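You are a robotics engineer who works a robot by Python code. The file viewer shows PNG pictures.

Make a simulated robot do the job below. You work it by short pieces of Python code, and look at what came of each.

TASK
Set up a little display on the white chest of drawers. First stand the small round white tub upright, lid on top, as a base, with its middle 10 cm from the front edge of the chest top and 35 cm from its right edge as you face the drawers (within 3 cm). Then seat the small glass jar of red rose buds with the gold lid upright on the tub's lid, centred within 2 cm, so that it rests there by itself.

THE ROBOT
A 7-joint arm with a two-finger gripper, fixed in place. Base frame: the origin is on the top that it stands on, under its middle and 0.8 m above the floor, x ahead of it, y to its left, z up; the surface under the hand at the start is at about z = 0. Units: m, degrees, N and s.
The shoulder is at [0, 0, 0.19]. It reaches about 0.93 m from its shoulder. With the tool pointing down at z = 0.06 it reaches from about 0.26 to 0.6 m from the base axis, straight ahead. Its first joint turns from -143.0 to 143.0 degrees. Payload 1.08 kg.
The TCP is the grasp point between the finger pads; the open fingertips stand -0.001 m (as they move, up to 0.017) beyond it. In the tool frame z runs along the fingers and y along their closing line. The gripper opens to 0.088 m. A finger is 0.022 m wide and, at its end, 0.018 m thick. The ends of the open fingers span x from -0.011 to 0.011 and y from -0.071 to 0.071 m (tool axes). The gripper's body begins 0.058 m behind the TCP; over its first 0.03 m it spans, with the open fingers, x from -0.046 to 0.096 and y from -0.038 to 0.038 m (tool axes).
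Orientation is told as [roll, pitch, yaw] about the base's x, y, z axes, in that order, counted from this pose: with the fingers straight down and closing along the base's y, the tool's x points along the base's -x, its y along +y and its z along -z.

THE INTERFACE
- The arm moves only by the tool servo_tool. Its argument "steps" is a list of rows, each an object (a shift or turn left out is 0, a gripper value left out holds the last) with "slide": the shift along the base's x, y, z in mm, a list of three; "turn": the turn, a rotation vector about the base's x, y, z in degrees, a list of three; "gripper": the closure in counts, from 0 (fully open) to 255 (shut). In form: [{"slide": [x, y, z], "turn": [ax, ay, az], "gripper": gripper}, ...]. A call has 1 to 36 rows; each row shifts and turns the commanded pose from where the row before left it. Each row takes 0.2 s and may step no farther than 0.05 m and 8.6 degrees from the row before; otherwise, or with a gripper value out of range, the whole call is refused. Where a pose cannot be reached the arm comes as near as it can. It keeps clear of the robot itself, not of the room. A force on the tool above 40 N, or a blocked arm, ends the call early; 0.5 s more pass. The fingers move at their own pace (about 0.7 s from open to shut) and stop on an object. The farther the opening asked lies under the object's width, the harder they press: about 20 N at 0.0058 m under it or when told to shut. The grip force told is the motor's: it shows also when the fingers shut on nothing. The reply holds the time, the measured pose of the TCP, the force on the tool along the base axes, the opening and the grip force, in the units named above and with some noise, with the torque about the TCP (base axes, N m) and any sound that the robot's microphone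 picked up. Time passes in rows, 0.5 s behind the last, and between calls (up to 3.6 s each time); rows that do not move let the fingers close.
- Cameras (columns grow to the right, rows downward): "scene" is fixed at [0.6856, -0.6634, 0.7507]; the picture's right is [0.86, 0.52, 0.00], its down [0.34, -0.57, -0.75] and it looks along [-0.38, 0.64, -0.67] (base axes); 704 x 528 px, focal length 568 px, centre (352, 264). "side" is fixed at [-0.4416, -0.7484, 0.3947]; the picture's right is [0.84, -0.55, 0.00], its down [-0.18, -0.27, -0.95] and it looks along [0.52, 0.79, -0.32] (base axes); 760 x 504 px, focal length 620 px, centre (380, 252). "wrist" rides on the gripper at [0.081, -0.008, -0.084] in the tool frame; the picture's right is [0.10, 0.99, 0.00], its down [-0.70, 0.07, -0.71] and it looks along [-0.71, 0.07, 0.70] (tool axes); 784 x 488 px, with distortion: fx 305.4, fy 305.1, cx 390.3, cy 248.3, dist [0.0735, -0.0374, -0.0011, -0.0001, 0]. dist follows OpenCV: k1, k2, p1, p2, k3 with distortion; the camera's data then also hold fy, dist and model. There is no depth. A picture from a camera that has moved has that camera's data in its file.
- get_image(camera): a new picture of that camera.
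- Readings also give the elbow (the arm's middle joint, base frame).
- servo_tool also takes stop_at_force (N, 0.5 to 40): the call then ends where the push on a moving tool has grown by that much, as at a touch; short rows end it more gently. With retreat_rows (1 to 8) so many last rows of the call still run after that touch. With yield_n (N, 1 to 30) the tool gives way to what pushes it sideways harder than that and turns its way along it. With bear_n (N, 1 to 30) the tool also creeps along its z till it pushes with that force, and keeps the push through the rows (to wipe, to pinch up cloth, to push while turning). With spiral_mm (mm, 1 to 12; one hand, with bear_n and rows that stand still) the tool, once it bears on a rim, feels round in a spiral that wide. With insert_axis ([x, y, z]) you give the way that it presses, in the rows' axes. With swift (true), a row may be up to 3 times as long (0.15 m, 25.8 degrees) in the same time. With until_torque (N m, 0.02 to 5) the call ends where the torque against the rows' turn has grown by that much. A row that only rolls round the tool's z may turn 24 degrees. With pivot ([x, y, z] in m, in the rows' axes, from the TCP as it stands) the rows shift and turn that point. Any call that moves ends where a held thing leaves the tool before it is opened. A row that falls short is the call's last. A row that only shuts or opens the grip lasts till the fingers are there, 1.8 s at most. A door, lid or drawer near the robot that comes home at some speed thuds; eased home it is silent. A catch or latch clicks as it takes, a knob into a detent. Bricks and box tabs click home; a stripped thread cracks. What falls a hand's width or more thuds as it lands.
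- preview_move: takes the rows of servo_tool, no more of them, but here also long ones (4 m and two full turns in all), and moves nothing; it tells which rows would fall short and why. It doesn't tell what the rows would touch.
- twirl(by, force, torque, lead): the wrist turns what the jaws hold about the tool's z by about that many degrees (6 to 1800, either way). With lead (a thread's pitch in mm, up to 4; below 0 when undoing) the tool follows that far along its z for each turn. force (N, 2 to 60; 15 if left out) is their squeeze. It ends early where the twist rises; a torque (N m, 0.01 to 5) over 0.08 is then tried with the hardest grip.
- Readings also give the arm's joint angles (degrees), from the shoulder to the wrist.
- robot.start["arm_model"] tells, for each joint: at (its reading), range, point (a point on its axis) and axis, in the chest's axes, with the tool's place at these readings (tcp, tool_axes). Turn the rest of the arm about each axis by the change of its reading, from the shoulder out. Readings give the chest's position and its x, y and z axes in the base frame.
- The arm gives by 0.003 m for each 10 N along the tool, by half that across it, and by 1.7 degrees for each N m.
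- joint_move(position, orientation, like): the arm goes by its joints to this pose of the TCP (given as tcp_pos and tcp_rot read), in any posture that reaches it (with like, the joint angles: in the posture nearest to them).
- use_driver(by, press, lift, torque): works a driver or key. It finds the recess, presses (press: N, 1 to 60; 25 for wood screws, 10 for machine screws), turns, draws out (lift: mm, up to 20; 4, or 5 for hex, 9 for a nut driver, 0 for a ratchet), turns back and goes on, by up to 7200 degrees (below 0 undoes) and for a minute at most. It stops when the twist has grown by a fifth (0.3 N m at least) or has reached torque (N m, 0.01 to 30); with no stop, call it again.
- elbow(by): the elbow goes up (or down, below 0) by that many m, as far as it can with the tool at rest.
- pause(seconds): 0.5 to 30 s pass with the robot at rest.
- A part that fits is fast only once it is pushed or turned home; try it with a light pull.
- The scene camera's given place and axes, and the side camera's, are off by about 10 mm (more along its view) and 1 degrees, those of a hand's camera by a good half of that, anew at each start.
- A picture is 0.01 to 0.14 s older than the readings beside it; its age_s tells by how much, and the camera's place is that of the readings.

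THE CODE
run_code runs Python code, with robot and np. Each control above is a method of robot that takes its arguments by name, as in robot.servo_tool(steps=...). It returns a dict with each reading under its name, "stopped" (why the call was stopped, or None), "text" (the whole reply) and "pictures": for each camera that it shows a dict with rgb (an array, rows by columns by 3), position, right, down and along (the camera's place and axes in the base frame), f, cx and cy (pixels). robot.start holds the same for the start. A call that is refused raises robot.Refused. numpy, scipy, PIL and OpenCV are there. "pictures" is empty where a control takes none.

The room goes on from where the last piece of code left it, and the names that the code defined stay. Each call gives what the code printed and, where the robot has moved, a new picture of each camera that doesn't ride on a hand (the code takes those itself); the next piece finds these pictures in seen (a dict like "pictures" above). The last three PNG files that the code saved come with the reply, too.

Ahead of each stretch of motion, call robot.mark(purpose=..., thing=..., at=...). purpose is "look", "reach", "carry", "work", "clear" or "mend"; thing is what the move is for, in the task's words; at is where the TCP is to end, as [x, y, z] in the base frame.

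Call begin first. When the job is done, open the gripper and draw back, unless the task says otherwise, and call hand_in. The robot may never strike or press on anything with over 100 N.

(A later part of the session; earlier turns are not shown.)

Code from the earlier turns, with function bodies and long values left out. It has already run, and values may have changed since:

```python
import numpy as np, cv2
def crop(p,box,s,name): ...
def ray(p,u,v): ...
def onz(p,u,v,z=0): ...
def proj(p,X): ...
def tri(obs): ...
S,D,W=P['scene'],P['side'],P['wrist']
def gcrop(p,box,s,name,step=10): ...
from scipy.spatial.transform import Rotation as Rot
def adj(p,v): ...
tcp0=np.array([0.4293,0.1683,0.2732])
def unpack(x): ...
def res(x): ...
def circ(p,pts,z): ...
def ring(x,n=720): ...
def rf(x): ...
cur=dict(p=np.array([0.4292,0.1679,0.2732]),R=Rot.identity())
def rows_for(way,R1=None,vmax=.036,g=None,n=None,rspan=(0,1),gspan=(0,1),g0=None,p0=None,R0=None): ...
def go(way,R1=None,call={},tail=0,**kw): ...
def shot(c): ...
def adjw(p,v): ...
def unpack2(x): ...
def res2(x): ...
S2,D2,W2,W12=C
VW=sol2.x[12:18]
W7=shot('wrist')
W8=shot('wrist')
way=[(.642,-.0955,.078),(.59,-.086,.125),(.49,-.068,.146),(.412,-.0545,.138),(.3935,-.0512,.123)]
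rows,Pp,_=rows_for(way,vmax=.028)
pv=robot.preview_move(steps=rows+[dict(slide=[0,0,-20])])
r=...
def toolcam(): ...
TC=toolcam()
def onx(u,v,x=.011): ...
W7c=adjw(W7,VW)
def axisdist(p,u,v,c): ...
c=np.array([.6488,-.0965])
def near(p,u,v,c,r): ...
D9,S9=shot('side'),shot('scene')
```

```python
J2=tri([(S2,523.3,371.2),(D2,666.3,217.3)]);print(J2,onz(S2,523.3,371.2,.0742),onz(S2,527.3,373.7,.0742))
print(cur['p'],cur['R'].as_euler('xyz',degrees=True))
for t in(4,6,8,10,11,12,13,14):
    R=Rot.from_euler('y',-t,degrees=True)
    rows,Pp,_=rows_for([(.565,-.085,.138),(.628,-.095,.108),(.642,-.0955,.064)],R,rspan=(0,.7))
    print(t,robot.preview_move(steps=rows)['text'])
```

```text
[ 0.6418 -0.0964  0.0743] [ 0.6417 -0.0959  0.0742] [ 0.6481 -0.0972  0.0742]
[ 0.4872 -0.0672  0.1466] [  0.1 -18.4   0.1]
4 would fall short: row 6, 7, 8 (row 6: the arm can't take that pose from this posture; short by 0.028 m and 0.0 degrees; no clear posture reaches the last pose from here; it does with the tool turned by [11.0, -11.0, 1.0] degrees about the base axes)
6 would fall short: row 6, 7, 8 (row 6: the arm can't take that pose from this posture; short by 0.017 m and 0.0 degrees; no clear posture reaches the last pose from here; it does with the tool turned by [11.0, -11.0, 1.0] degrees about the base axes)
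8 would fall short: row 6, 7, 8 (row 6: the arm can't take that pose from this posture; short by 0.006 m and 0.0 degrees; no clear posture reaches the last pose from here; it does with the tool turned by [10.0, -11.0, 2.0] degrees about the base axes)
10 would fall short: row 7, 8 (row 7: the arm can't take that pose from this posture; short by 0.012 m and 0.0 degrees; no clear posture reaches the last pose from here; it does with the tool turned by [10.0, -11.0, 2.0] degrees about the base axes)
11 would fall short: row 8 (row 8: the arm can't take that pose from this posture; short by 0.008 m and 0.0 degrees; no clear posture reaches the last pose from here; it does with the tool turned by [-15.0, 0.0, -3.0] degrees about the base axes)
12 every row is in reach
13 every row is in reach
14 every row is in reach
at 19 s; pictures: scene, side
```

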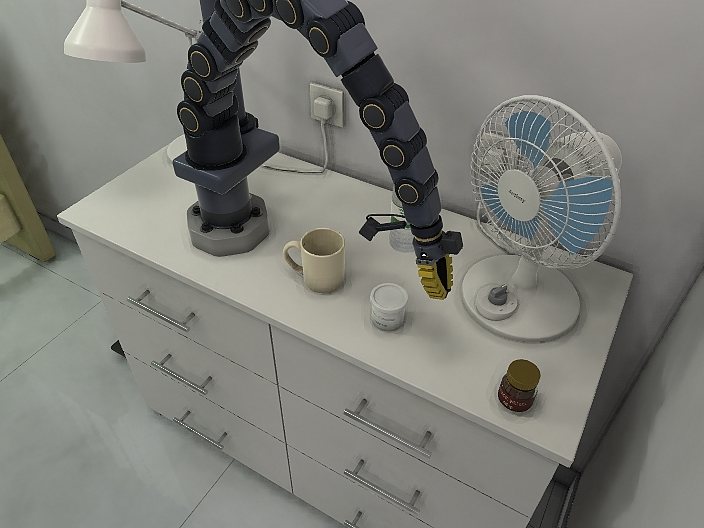

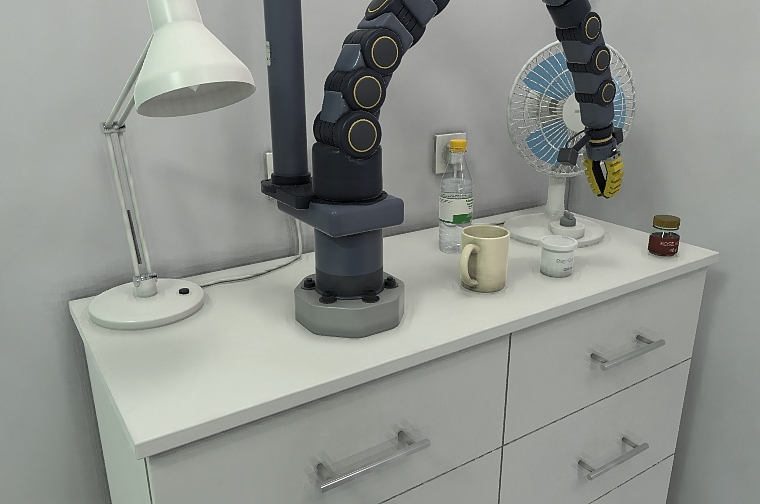

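```python
RT=Rot.from_euler('y',-14,degrees=True)
robot.mark(purpose='mend',thing='small glass jar of red rose buds',at=[.6424,-.0955,.0665])
r=go([(.565,-.084,.138),(.624,-.094,.106),(.6424,-.0955,.0665)],RT,rspan=(0,.7),g=0,g0=255,gspan=(0,.3),vmax=.03,tail=2)
W10=shot('wrist');crop(W10,(0,0,784,488),2,'c.png');gcrop(W10,(290,70,480,320),5,'a.png',20);print(W10['position'])
```

```text
time: 20.8
tcp_pos: [0.6415, -0.096, 0.0679]
tcp_rot: [-0.4, -13.8, 0.1]
wrist_force: [-0.1, 0.6, -0.4]
mean force: [-0.48, -0.23, -0.1]
torque: [-0.01, 0.02, 0.01]
finger_gap: 0.0878
finger_force: 0.0
joint angles: [-1.9, 33.3, 7.7, -2.6, 5.5, 25.8, -13.6]
elbow: [0.4085, -0.0527, 0.3032]
joints allow a turn about the tool's z of: [180.0, -160.0]
chest position: [-0.0005, 0.0002, 0.2756]
chest axes: [[1.0, 0.0, 0.0], [0.0, 1.0, 0.0], [0.0, 0.0, 1.0]]
[ 0.5433 -0.105   0.1308]
at 21 s; pictures: scene, side, c.png, a.png
```

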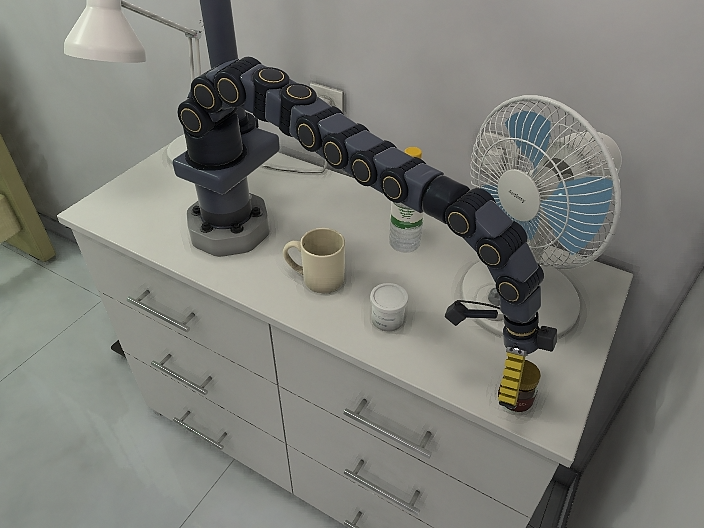

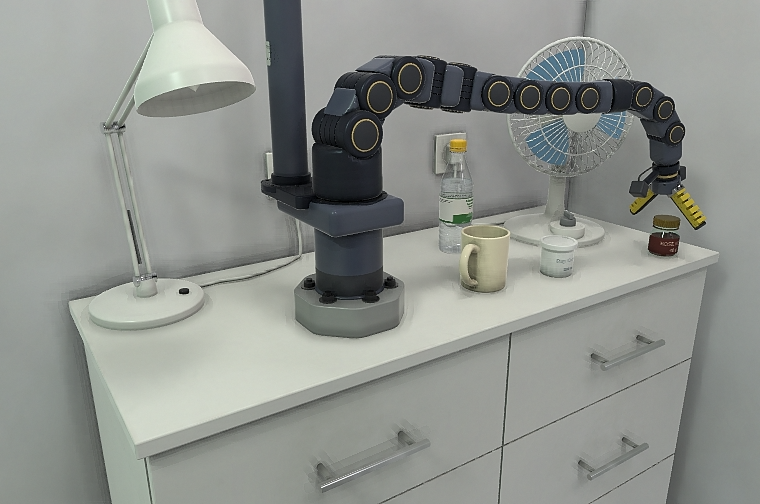

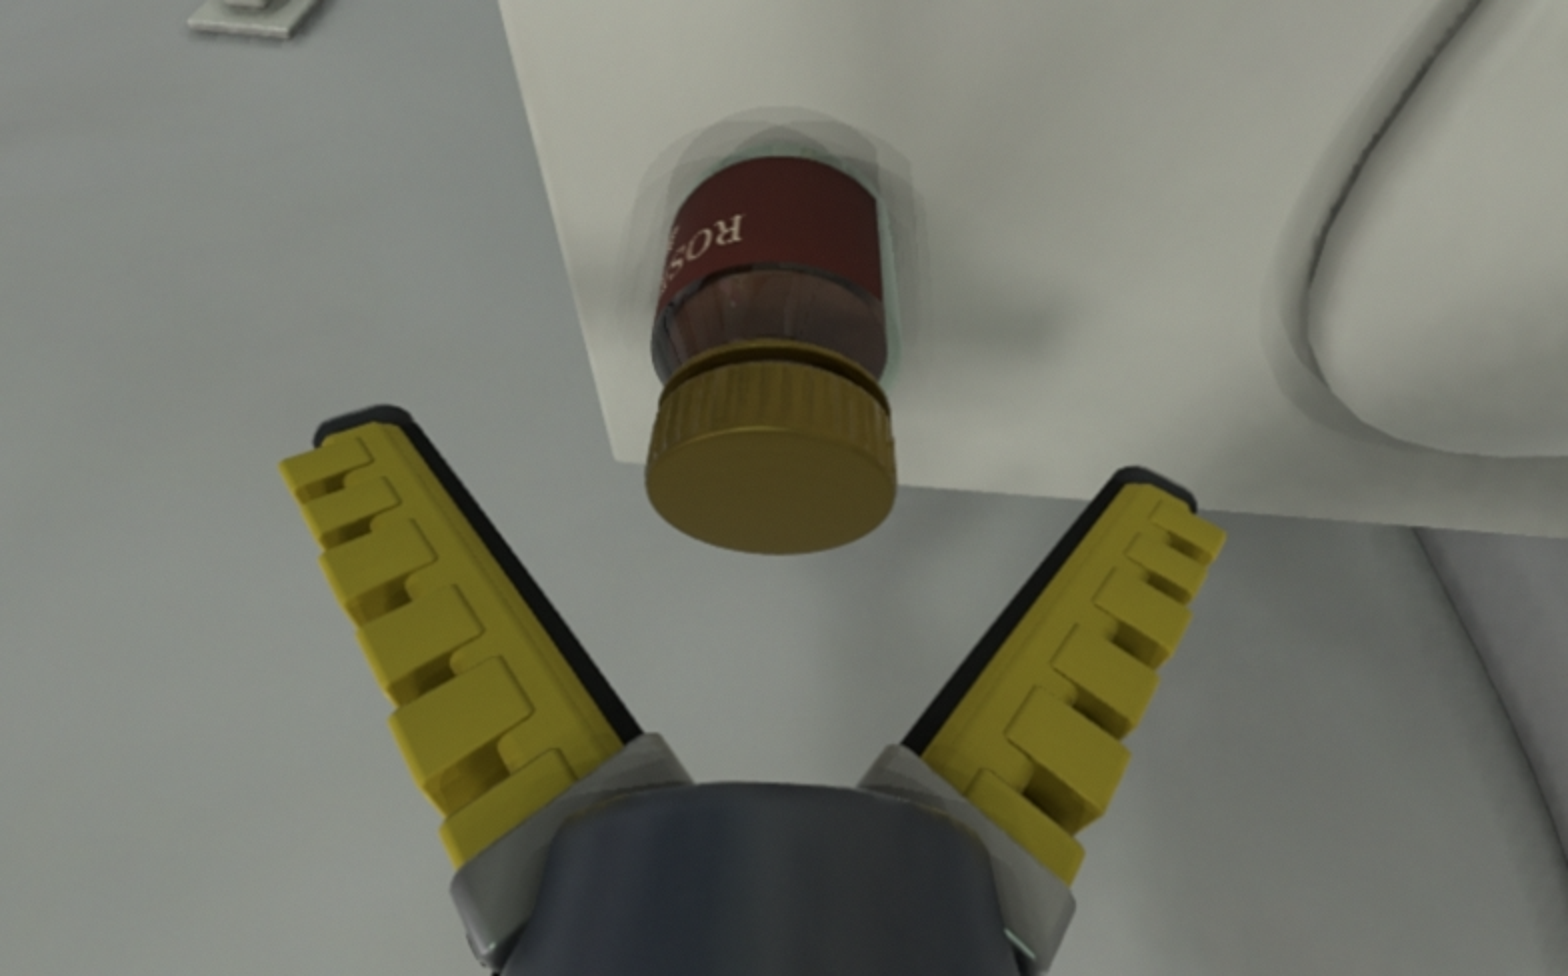

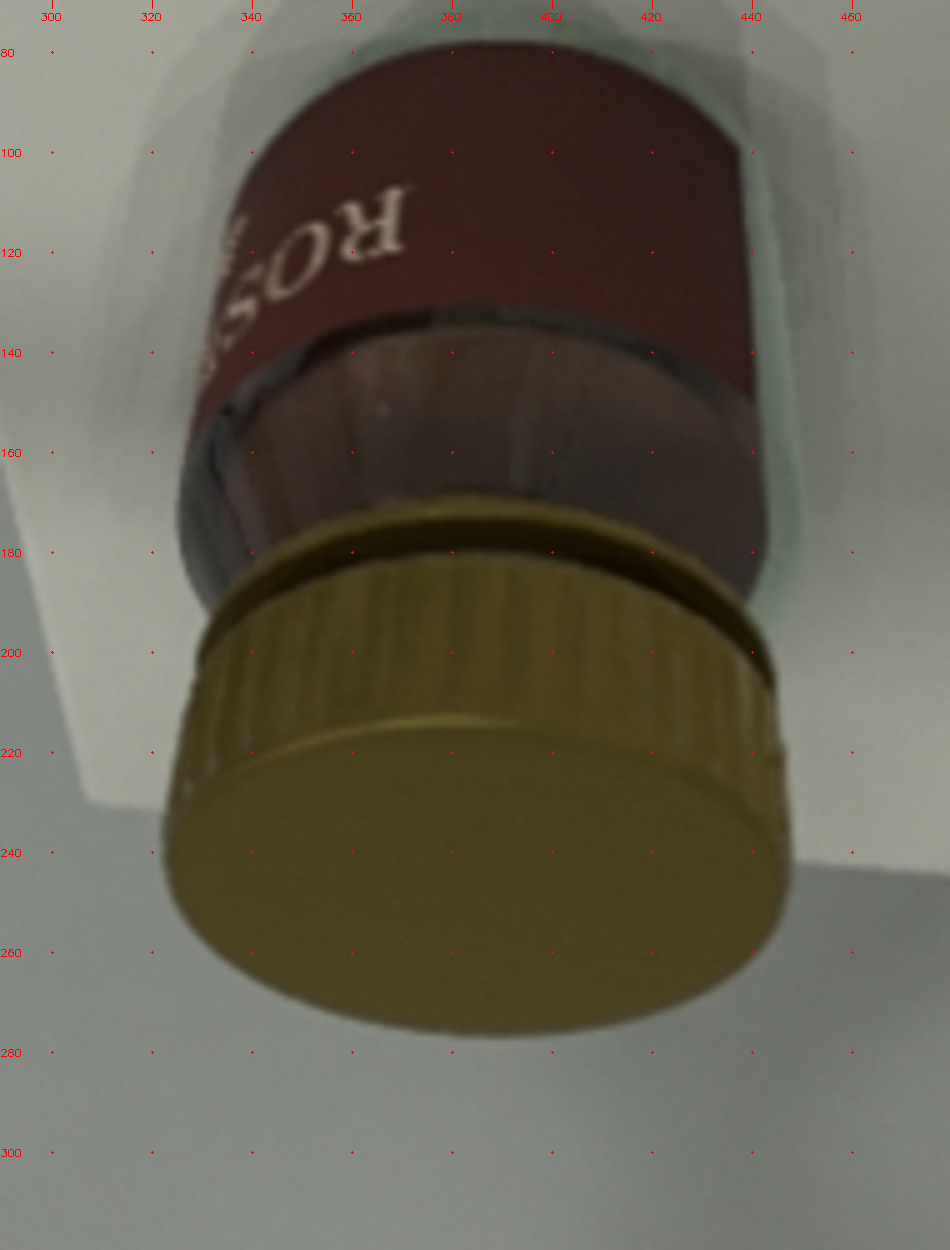

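```python
W10c=adjw(W10,VW)
pts=[(322.3,240),(447.7,243),(390,277),(380,214),(340,263),(440,261),(340,223),(430,225)]
for z in(.072,.073,.074,.075,.076):print(z,circ(W10c,pts,z))
print(onz(W10c,307,230))
```

```text
0.072 (array([ 0.6468, -0.0964]), np.float64(0.02361684825489249))
0.073 (array([ 0.6451, -0.0965]), np.float64(0.023225116594297258))
0.074 (array([ 0.6434, -0.0966]), np.float64(0.022833384933681613))
0.075 (array([ 0.6417, -0.0967]), np.float64(0.022441653273081598))
0.076 (array([ 0.64  , -0.0968]), np.float64(0.022049921612476635))
[ 0.748  -0.1524  0.    ]
at 21 s; pictures: none, as the robot has not moved
```

```python
r=robot.servo_tool(steps=[dict(slide=[1,-.2,-1],gripper=40),dict(slide=[.5,0,-.5],gripper=70),dict(gripper=255)]);print(r['text']);PJ=np.array(r['tcp_pos'])
cur['p']+=np.array([1.5,-.2,-1.5])/1000
W11=shot('wrist');crop(W11,(196,40,588,420),3,'c.png');crop(shot('side'),(600,160,740,280),7,'b.png');crop(shot('scene'),(440,310,580,440),7,'a.png')
```

```text
time: 22.5
tcp_pos: [0.6451, -0.0953, 0.0658]
tcp_rot: [-0.3, -13.9, 0.0]
wrist_force: [-0.1, -0.2, -1.1]
torque: [0.02, 0.03, 0.0]
finger_gap: 0.0425
finger_force: 20.6
joint angles: [1.6, 33.6, 5.3, -3.1, 4.6, 26.0, -12.1]
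elbow: [0.4098, -0.0597, 0.2982]
joints allow a turn about the tool's z of: [180.0, -160.0]
chest position: [-0.0005, 0.0002, 0.2756]
chest axes: [[1.0, 0.0, 0.0], [0.0, 1.0, 0.0], [0.0, 0.0, 1.0]]
at 23 s; pictures: scene, side, c.png, b.png, a.png
```

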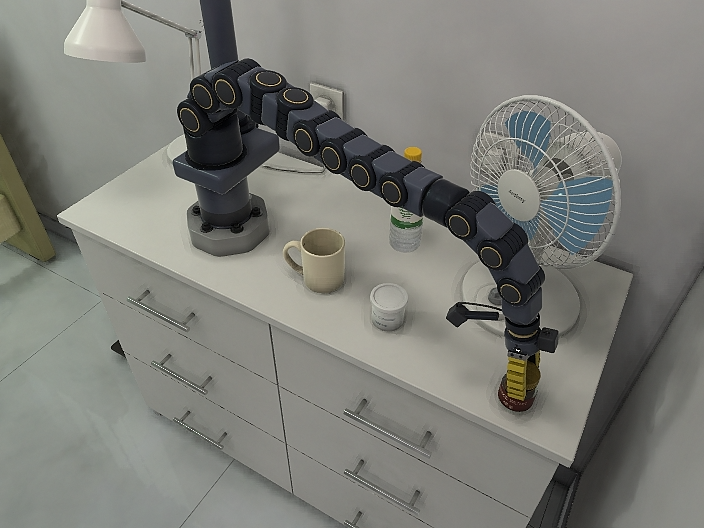

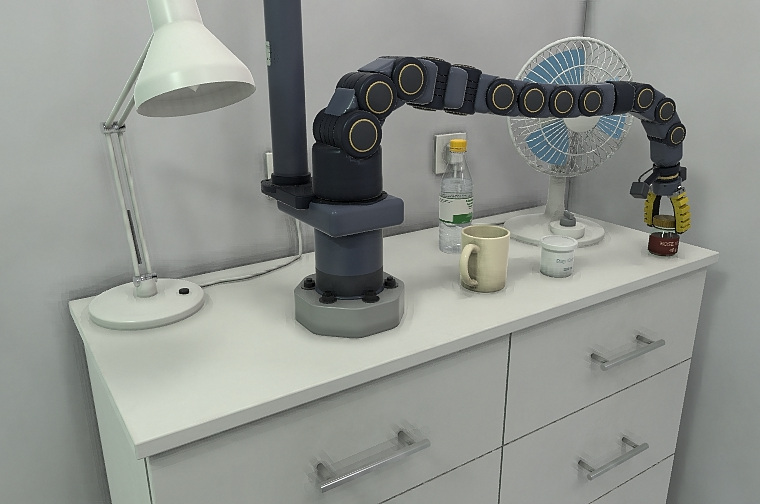

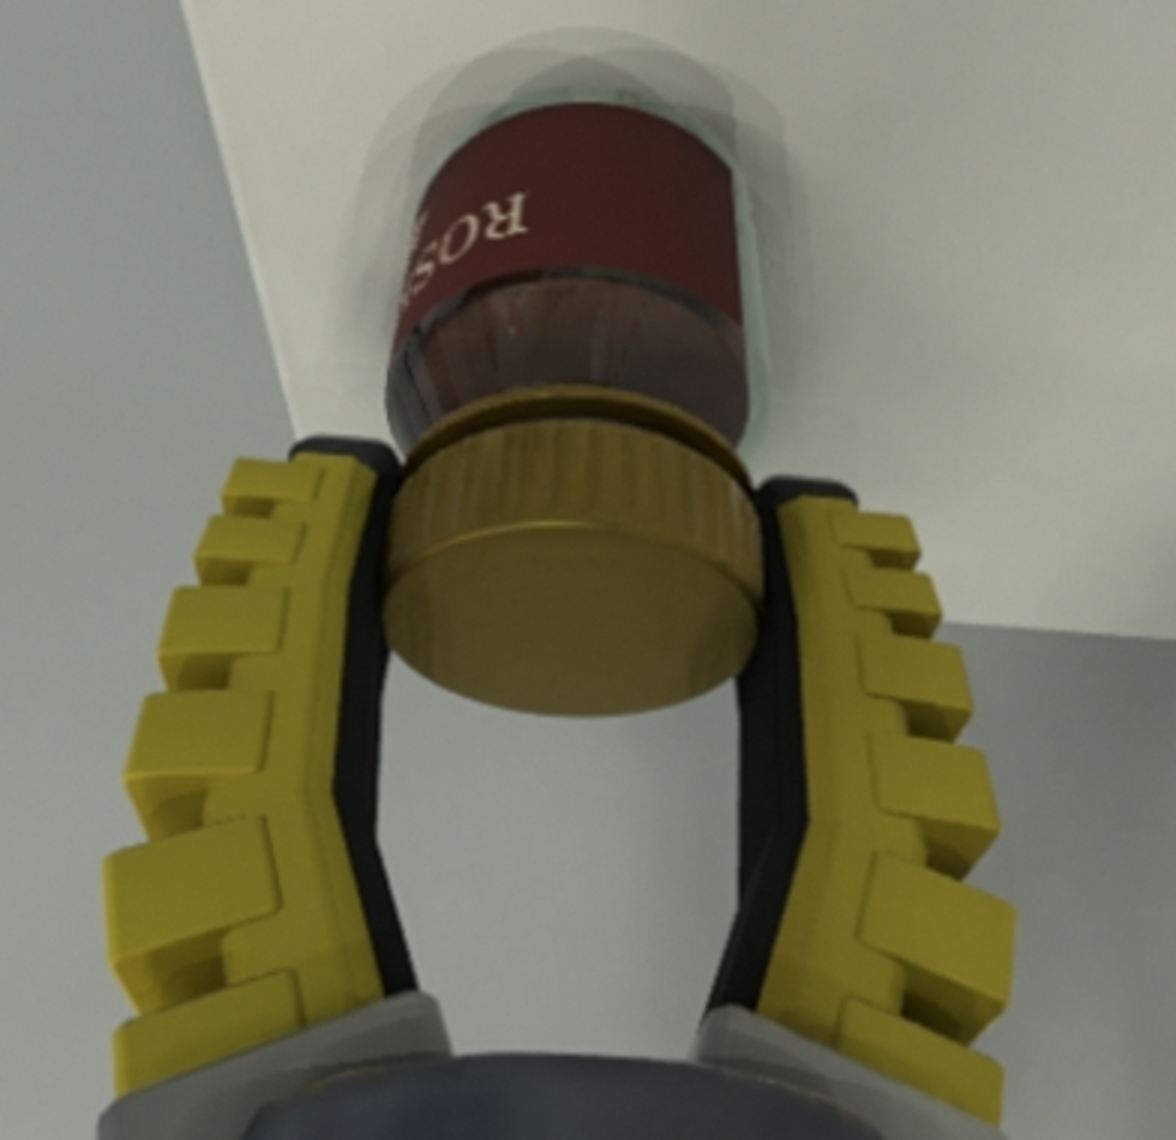

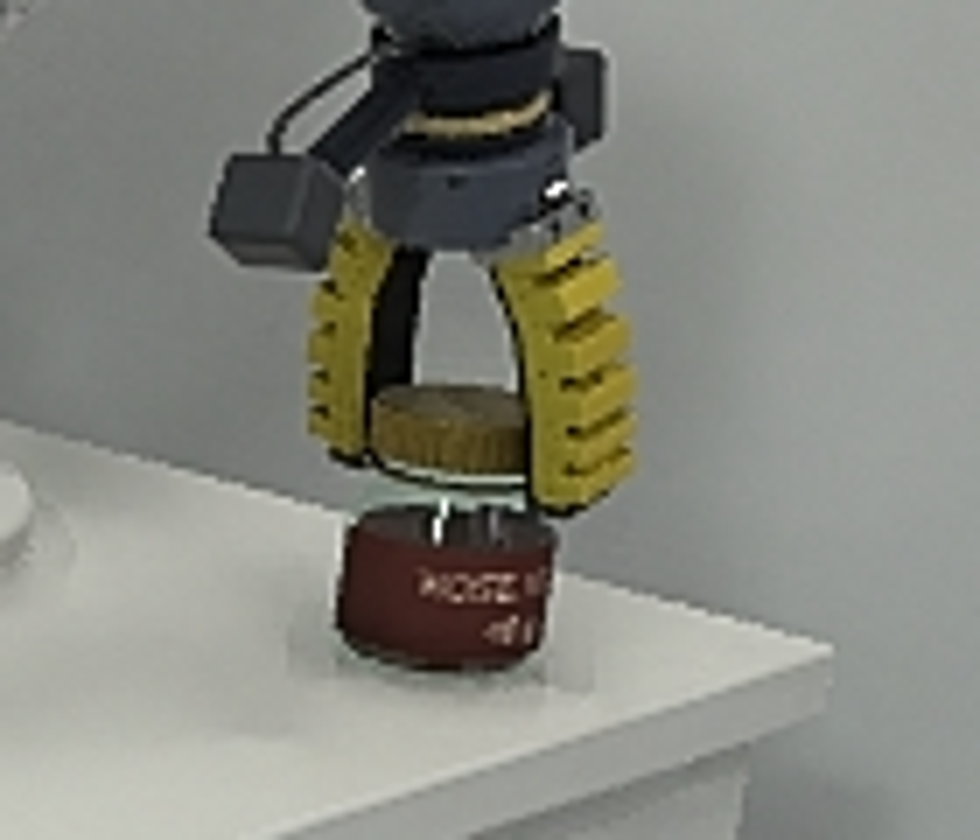

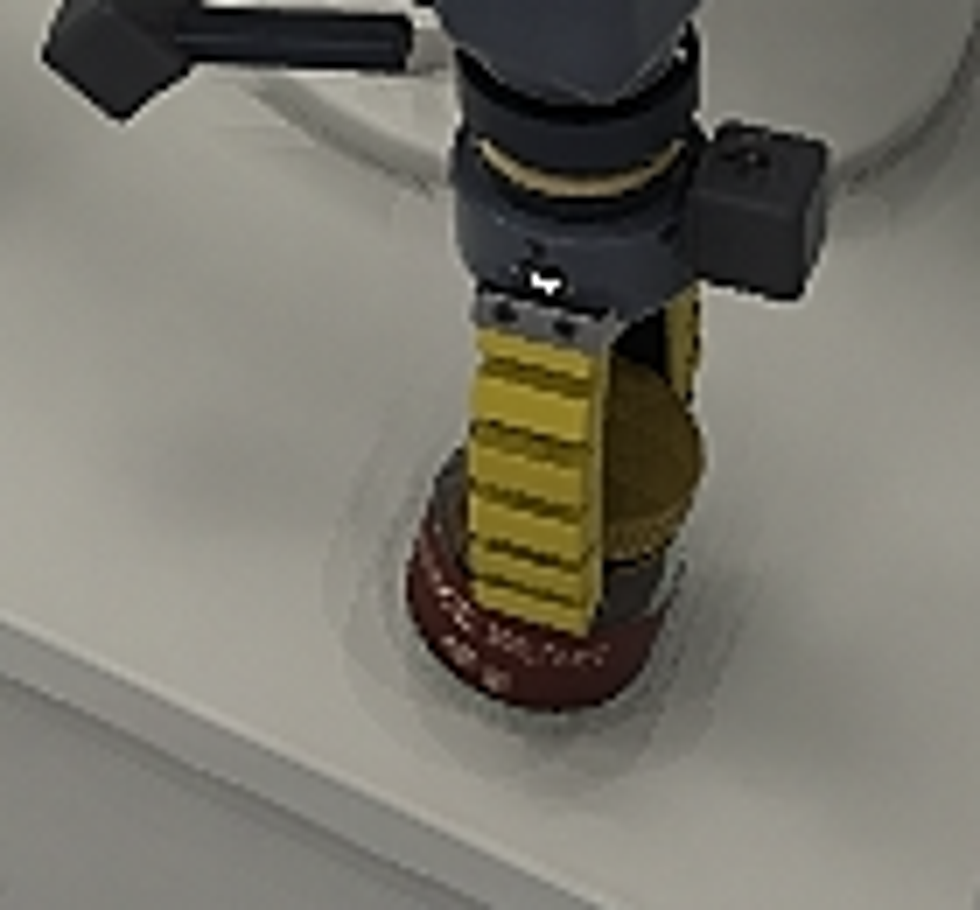

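```python
robot.mark(purpose='carry',thing='small glass jar of red rose buds',at=[.398,-.0505,.127])
r=go([cur['p']+[-.003,.0005,.011]],n=4,tail=3)
W12_=shot('wrist');crop(W12_,(196,40,588,420),3,'c.png');crop(shot('side'),(600,160,740,280),7,'b.png')
```

```text
time: 24.0
tcp_pos: [0.6432, -0.0957, 0.0765]
tcp_rot: [-0.3, -13.9, 0.0]
wrist_force: [0.1, 0.0, -1.3]
mean force: [-0.23, 0.1, -1.11]
torque: [0.03, -0.03, 0.01]
finger_gap: 0.0425
finger_force: 20.3
joint angles: [0.4, 31.7, 6.0, -0.6, 3.8, 24.5, -12.9]
elbow: [0.4076, -0.0558, 0.3225]
joints allow a turn about the tool's z of: [180.0, -160.0]
chest position: [-0.0005, 0.0002, 0.2756]
chest axes: [[1.0, 0.0, 0.0], [0.0, 1.0, 0.0], [0.0, 0.0, 1.0]]
at 24 s; pictures: scene, side, c.png, b.png
```

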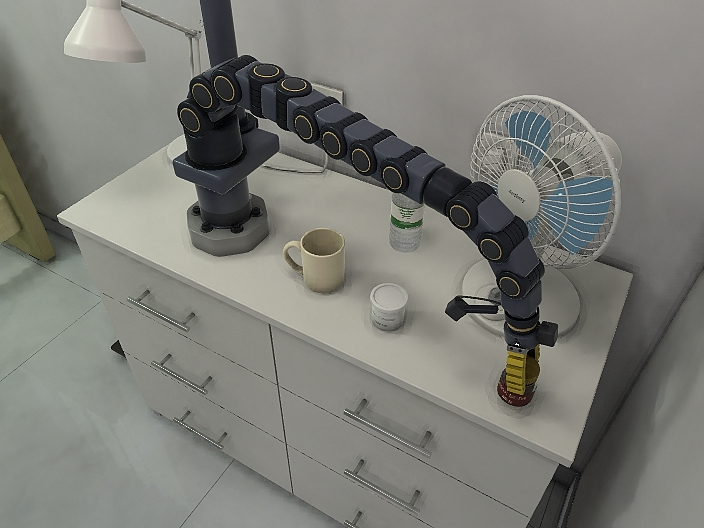

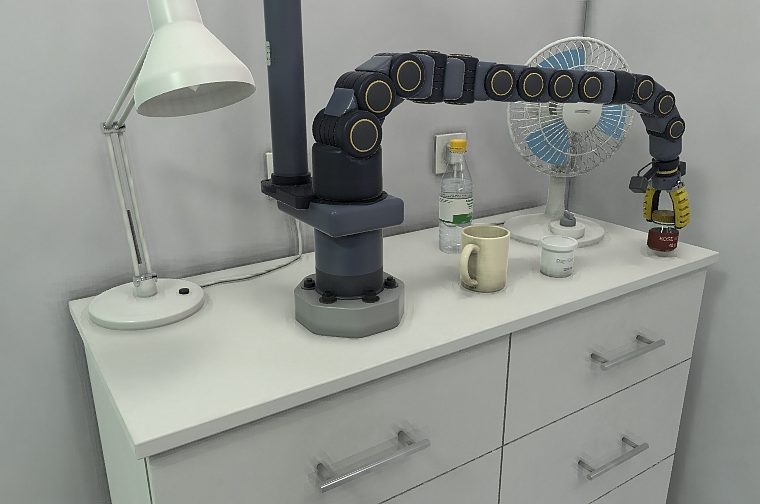

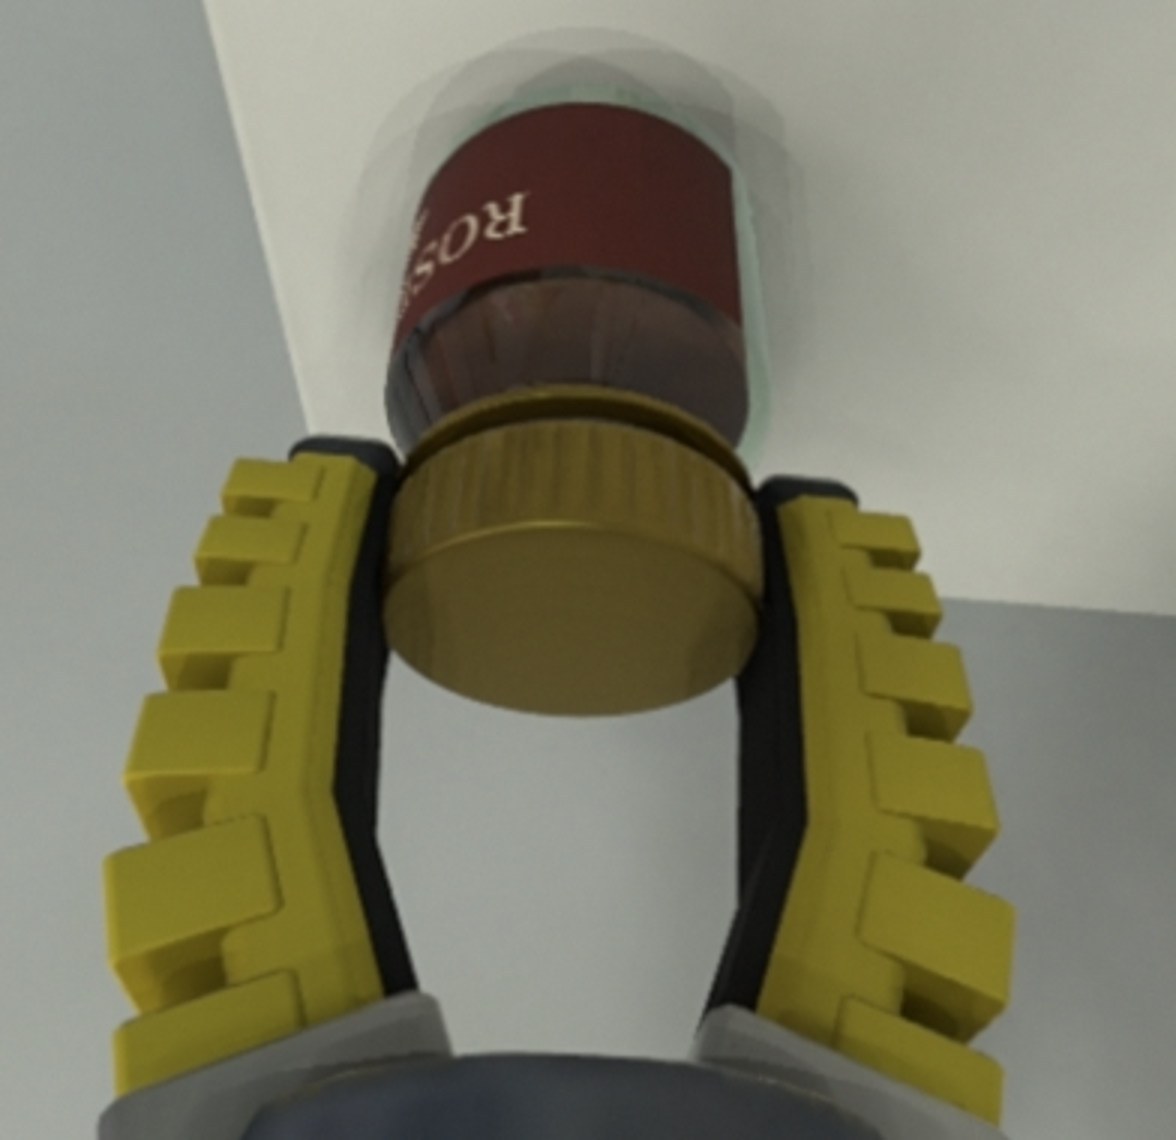

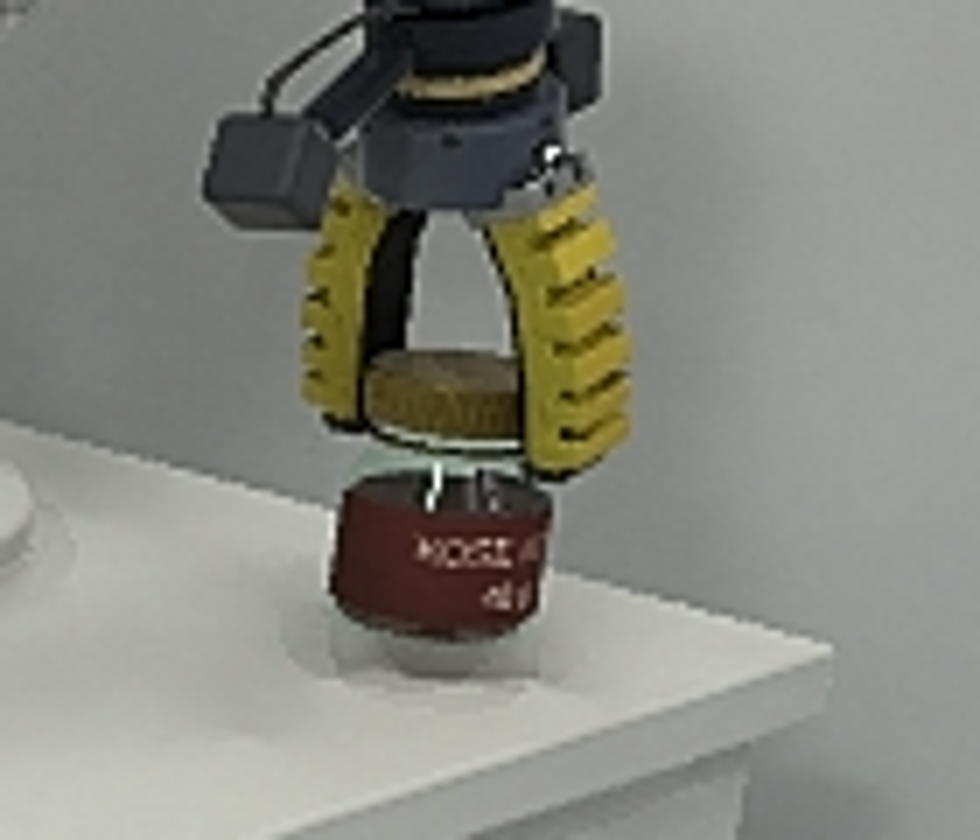

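```python
way=[(.60,-.088,.105),(.53,-.075,.14),(.46,-.062,.157),(.412,-.053,.151),(.398,-.0505,.139)]
rows,Pp,_=rows_for(way,vmax=.02);print(Pp)
pv=robot.preview_move(steps=rows+[dict(slide=[0,0,-15])]);print(pv['text'])
if 'every row' in pv['text']:
    r=go(way,vmax=.02,tail=2)
    W13=shot('wrist');crop(W13,(196,0,588,380),3,'c.png');gcrop(shot('side'),(500,160,630,290),7,'b.png');gcrop(shot('scene'),(330,220,450,345),7,'a.png')
```

```text
[[ 0.6409 -0.0952  0.076 ]
 [ 0.6373 -0.0946  0.0786]
 [ 0.6266 -0.0927  0.0866]
 [ 0.6107 -0.0899  0.0979]
 [ 0.5944 -0.087   0.1085]
 [ 0.5776 -0.0839  0.1183]
 [ 0.5603 -0.0807  0.1271]
 [ 0.5426 -0.0773  0.135 ]
 [ 0.5245 -0.074   0.142 ]
 [ 0.506  -0.0705  0.1479]
 [ 0.4872 -0.0671  0.1526]
 [ 0.4681 -0.0635  0.156 ]
 [ 0.4488 -0.0599  0.158 ]
 [ 0.4295 -0.0562  0.1572]
 [ 0.4114 -0.0529  0.1506]
 [ 0.4012 -0.0511  0.1421]
 [ 0.398  -0.0505  0.139 ]]
every row is in reach
time: 27.7
tcp_pos: [0.3963, -0.0495, 0.1386]
tcp_rot: [-0.3, -13.9, 0.0]
wrist_force: [-1.0, -0.1, -1.0]
mean force: [0.0, -0.17, -1.49]
torque: [0.01, 0.01, -0.01]
finger_gap: 0.0425
finger_force: 20.0
joint angles: [7.2, 10.9, 2.3, 30.5, -8.9, 3.8, -1.6]
elbow: [0.2692, -0.0469, 0.5123]
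joints allow a turn about the tool's z of: [230.0, -210.0]
chest position: [-0.0005, 0.0002, 0.2756]
chest axes: [[1.0, 0.0, 0.0], [0.0, 1.0, 0.0], [0.0, 0.0, 1.0]]
at 28 s; pictures: scene, side, c.png, b.png, a.png
```

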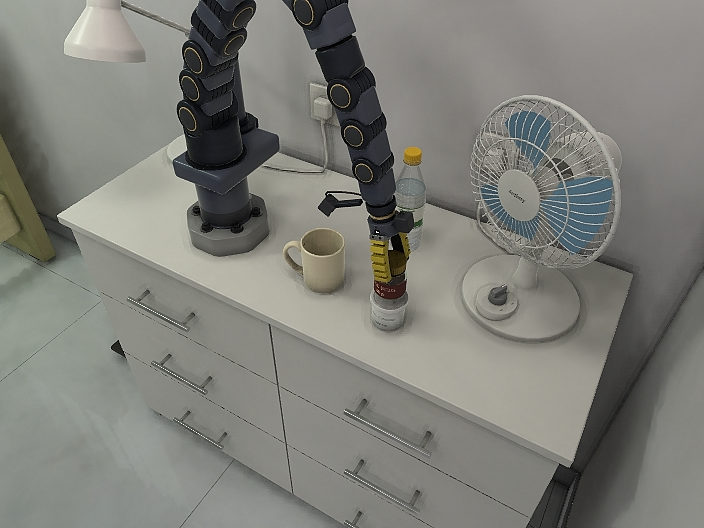

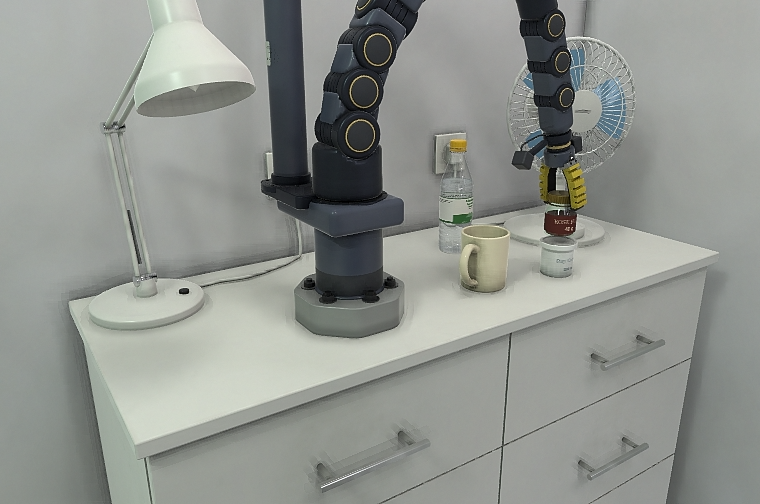

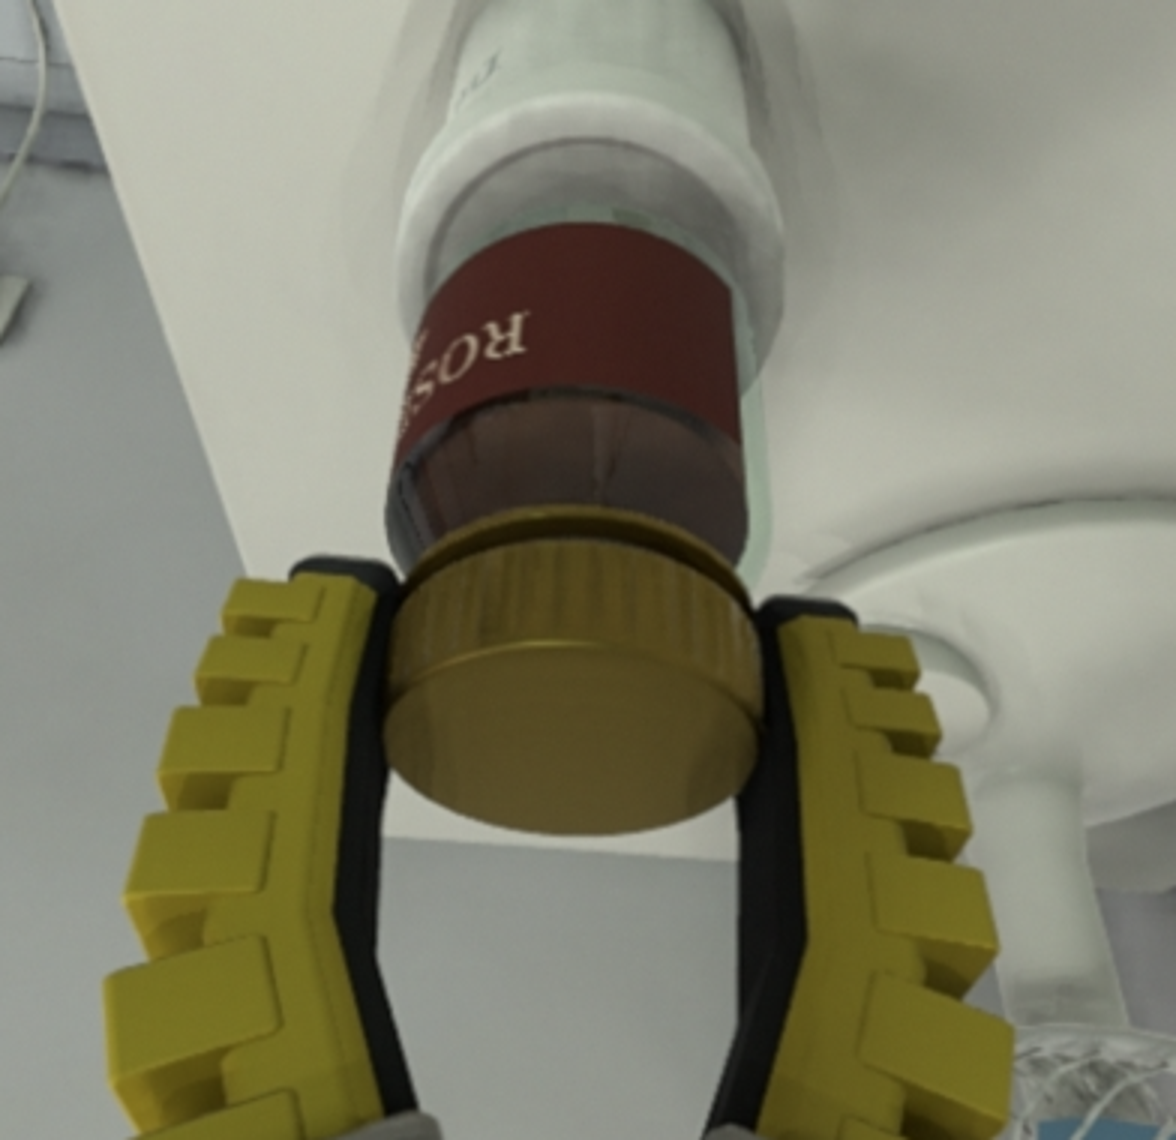

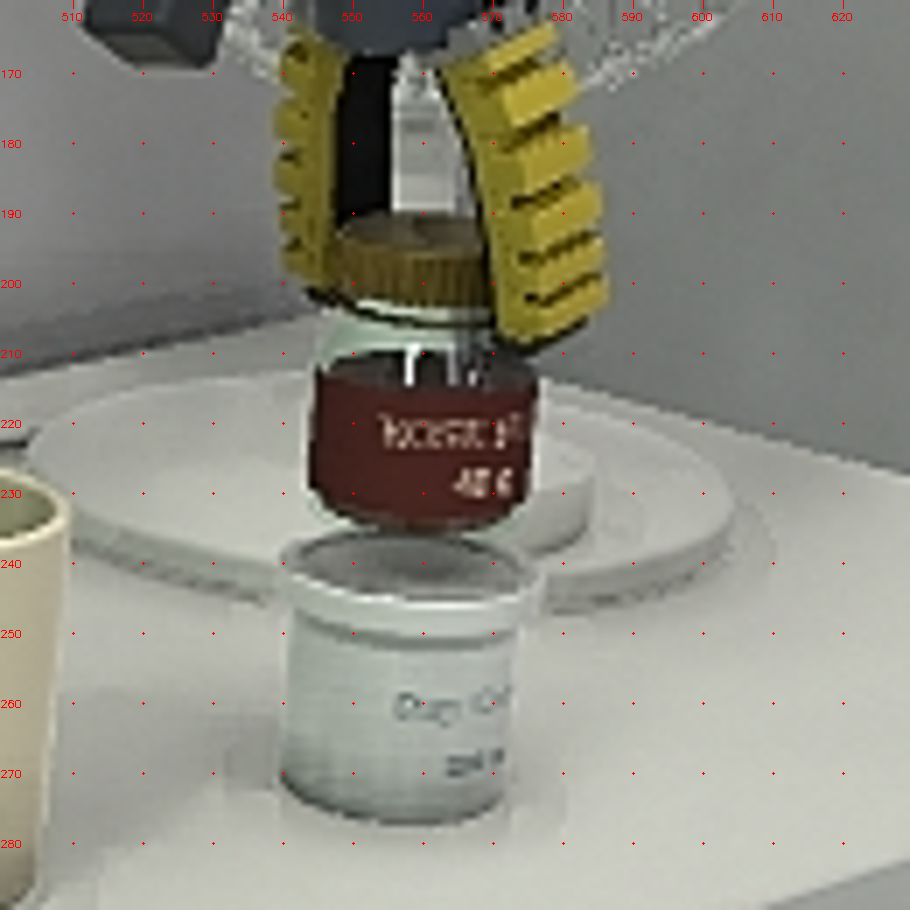

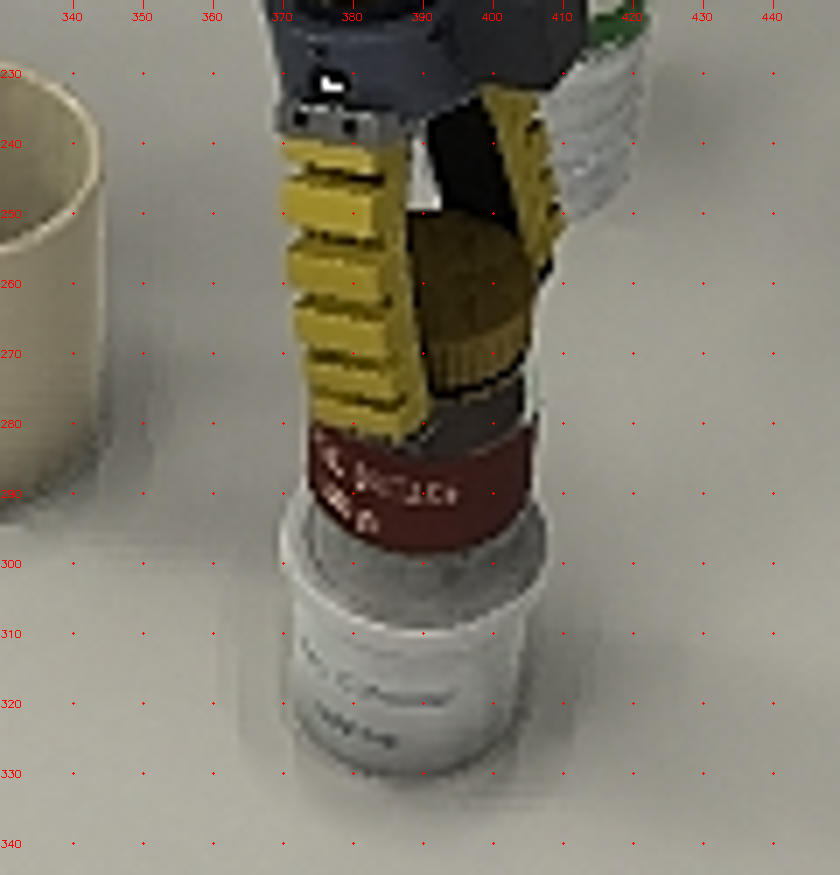

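```python
W13c=adjw(W13,VW)
f=lambda L:[(196+u/3-.33,v/3-.33) for u,v in L]
for z in(.061,.0625):
    print('tub ring',z,circ(W13c,f([(590,137),(500,160),(680,158),(440,230),(742,228),(424,290)]),z),'outer',circ(W13c,f([(396,270),(785,270),(590,92),(490,119),(690,119)]),z-.001))
zl=.1386+.008
print('jar lid',circ(W13c,f([(385,725),(762,735),(580,835),(570,645),(440,797),(720,797),(440,672),(700,675)]),zl))
print('jar',tri([(S2,389.9,284),(D2,560,221)]),'tub',tri([(S2,388.6,295.7),(D2,558.7,240)]))
```

```text
tub ring 0.061 (array([ 0.3965, -0.0505]), np.float64(0.027649652548270478)) outer (array([ 0.3961, -0.0508]), np.float64(0.03208926492051672))
tub ring 0.0625 (array([ 0.3954, -0.0505]), np.float64(0.027356528475857504)) outer (array([ 0.3951, -0.0508]), np.float64(0.031751462340443064))
jar lid (array([ 0.3953, -0.0502]), np.float64(0.02218602576672752))
jar [ 0.3972 -0.0521  0.0943] tub [ 0.3961 -0.0517  0.0619]
at 28 s; pictures: none, as the robot has not moved
```

```python
r=robot.servo_tool(steps=[dict(slide=[-.6,.2,-4]),dict(slide=[-.4,.1,-3]),dict(slide=[0,0,-2])]+[dict(slide=[0,0,-1.3]) for _ in range(6)],stop_at_force=2.5)
print(r['text'])
W14=shot('wrist');crop(W14,(196,0,588,380),3,'c.png');gcrop(shot('side'),(500,160,630,290),7,'b.png');gcrop(shot('scene'),(330,220,450,345),7,'a.png')
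```

```text
time: 29.9
tcp_pos: [0.3967, -0.0492, 0.1273]
tcp_rot: [-0.3, -13.9, 0.0]
wrist_force: [-0.5, -0.3, 0.8]
torque: [0.02, 0.02, 0.01]
finger_gap: 0.0425
finger_force: 20.6
joint angles: [7.1, 11.5, 2.1, 30.6, -8.8, 3.1, -1.5]
elbow: [0.272, -0.046, 0.505]
joints allow a turn about the tool's z of: [240.0, -220.0]
chest position: [-0.0005, 0.0002, 0.2756]
chest axes: [[1.0, 0.0, 0.0], [0.0, 1.0, 0.0], [0.0, 0.0, 1.0]]
stopped in row 8: the force on the tool changed by as much as was asked; the commanded pose now lies on the row's line, as far along as the tool got
at 30 s; pictures: scene, side, c.png, b.png, a.png
```

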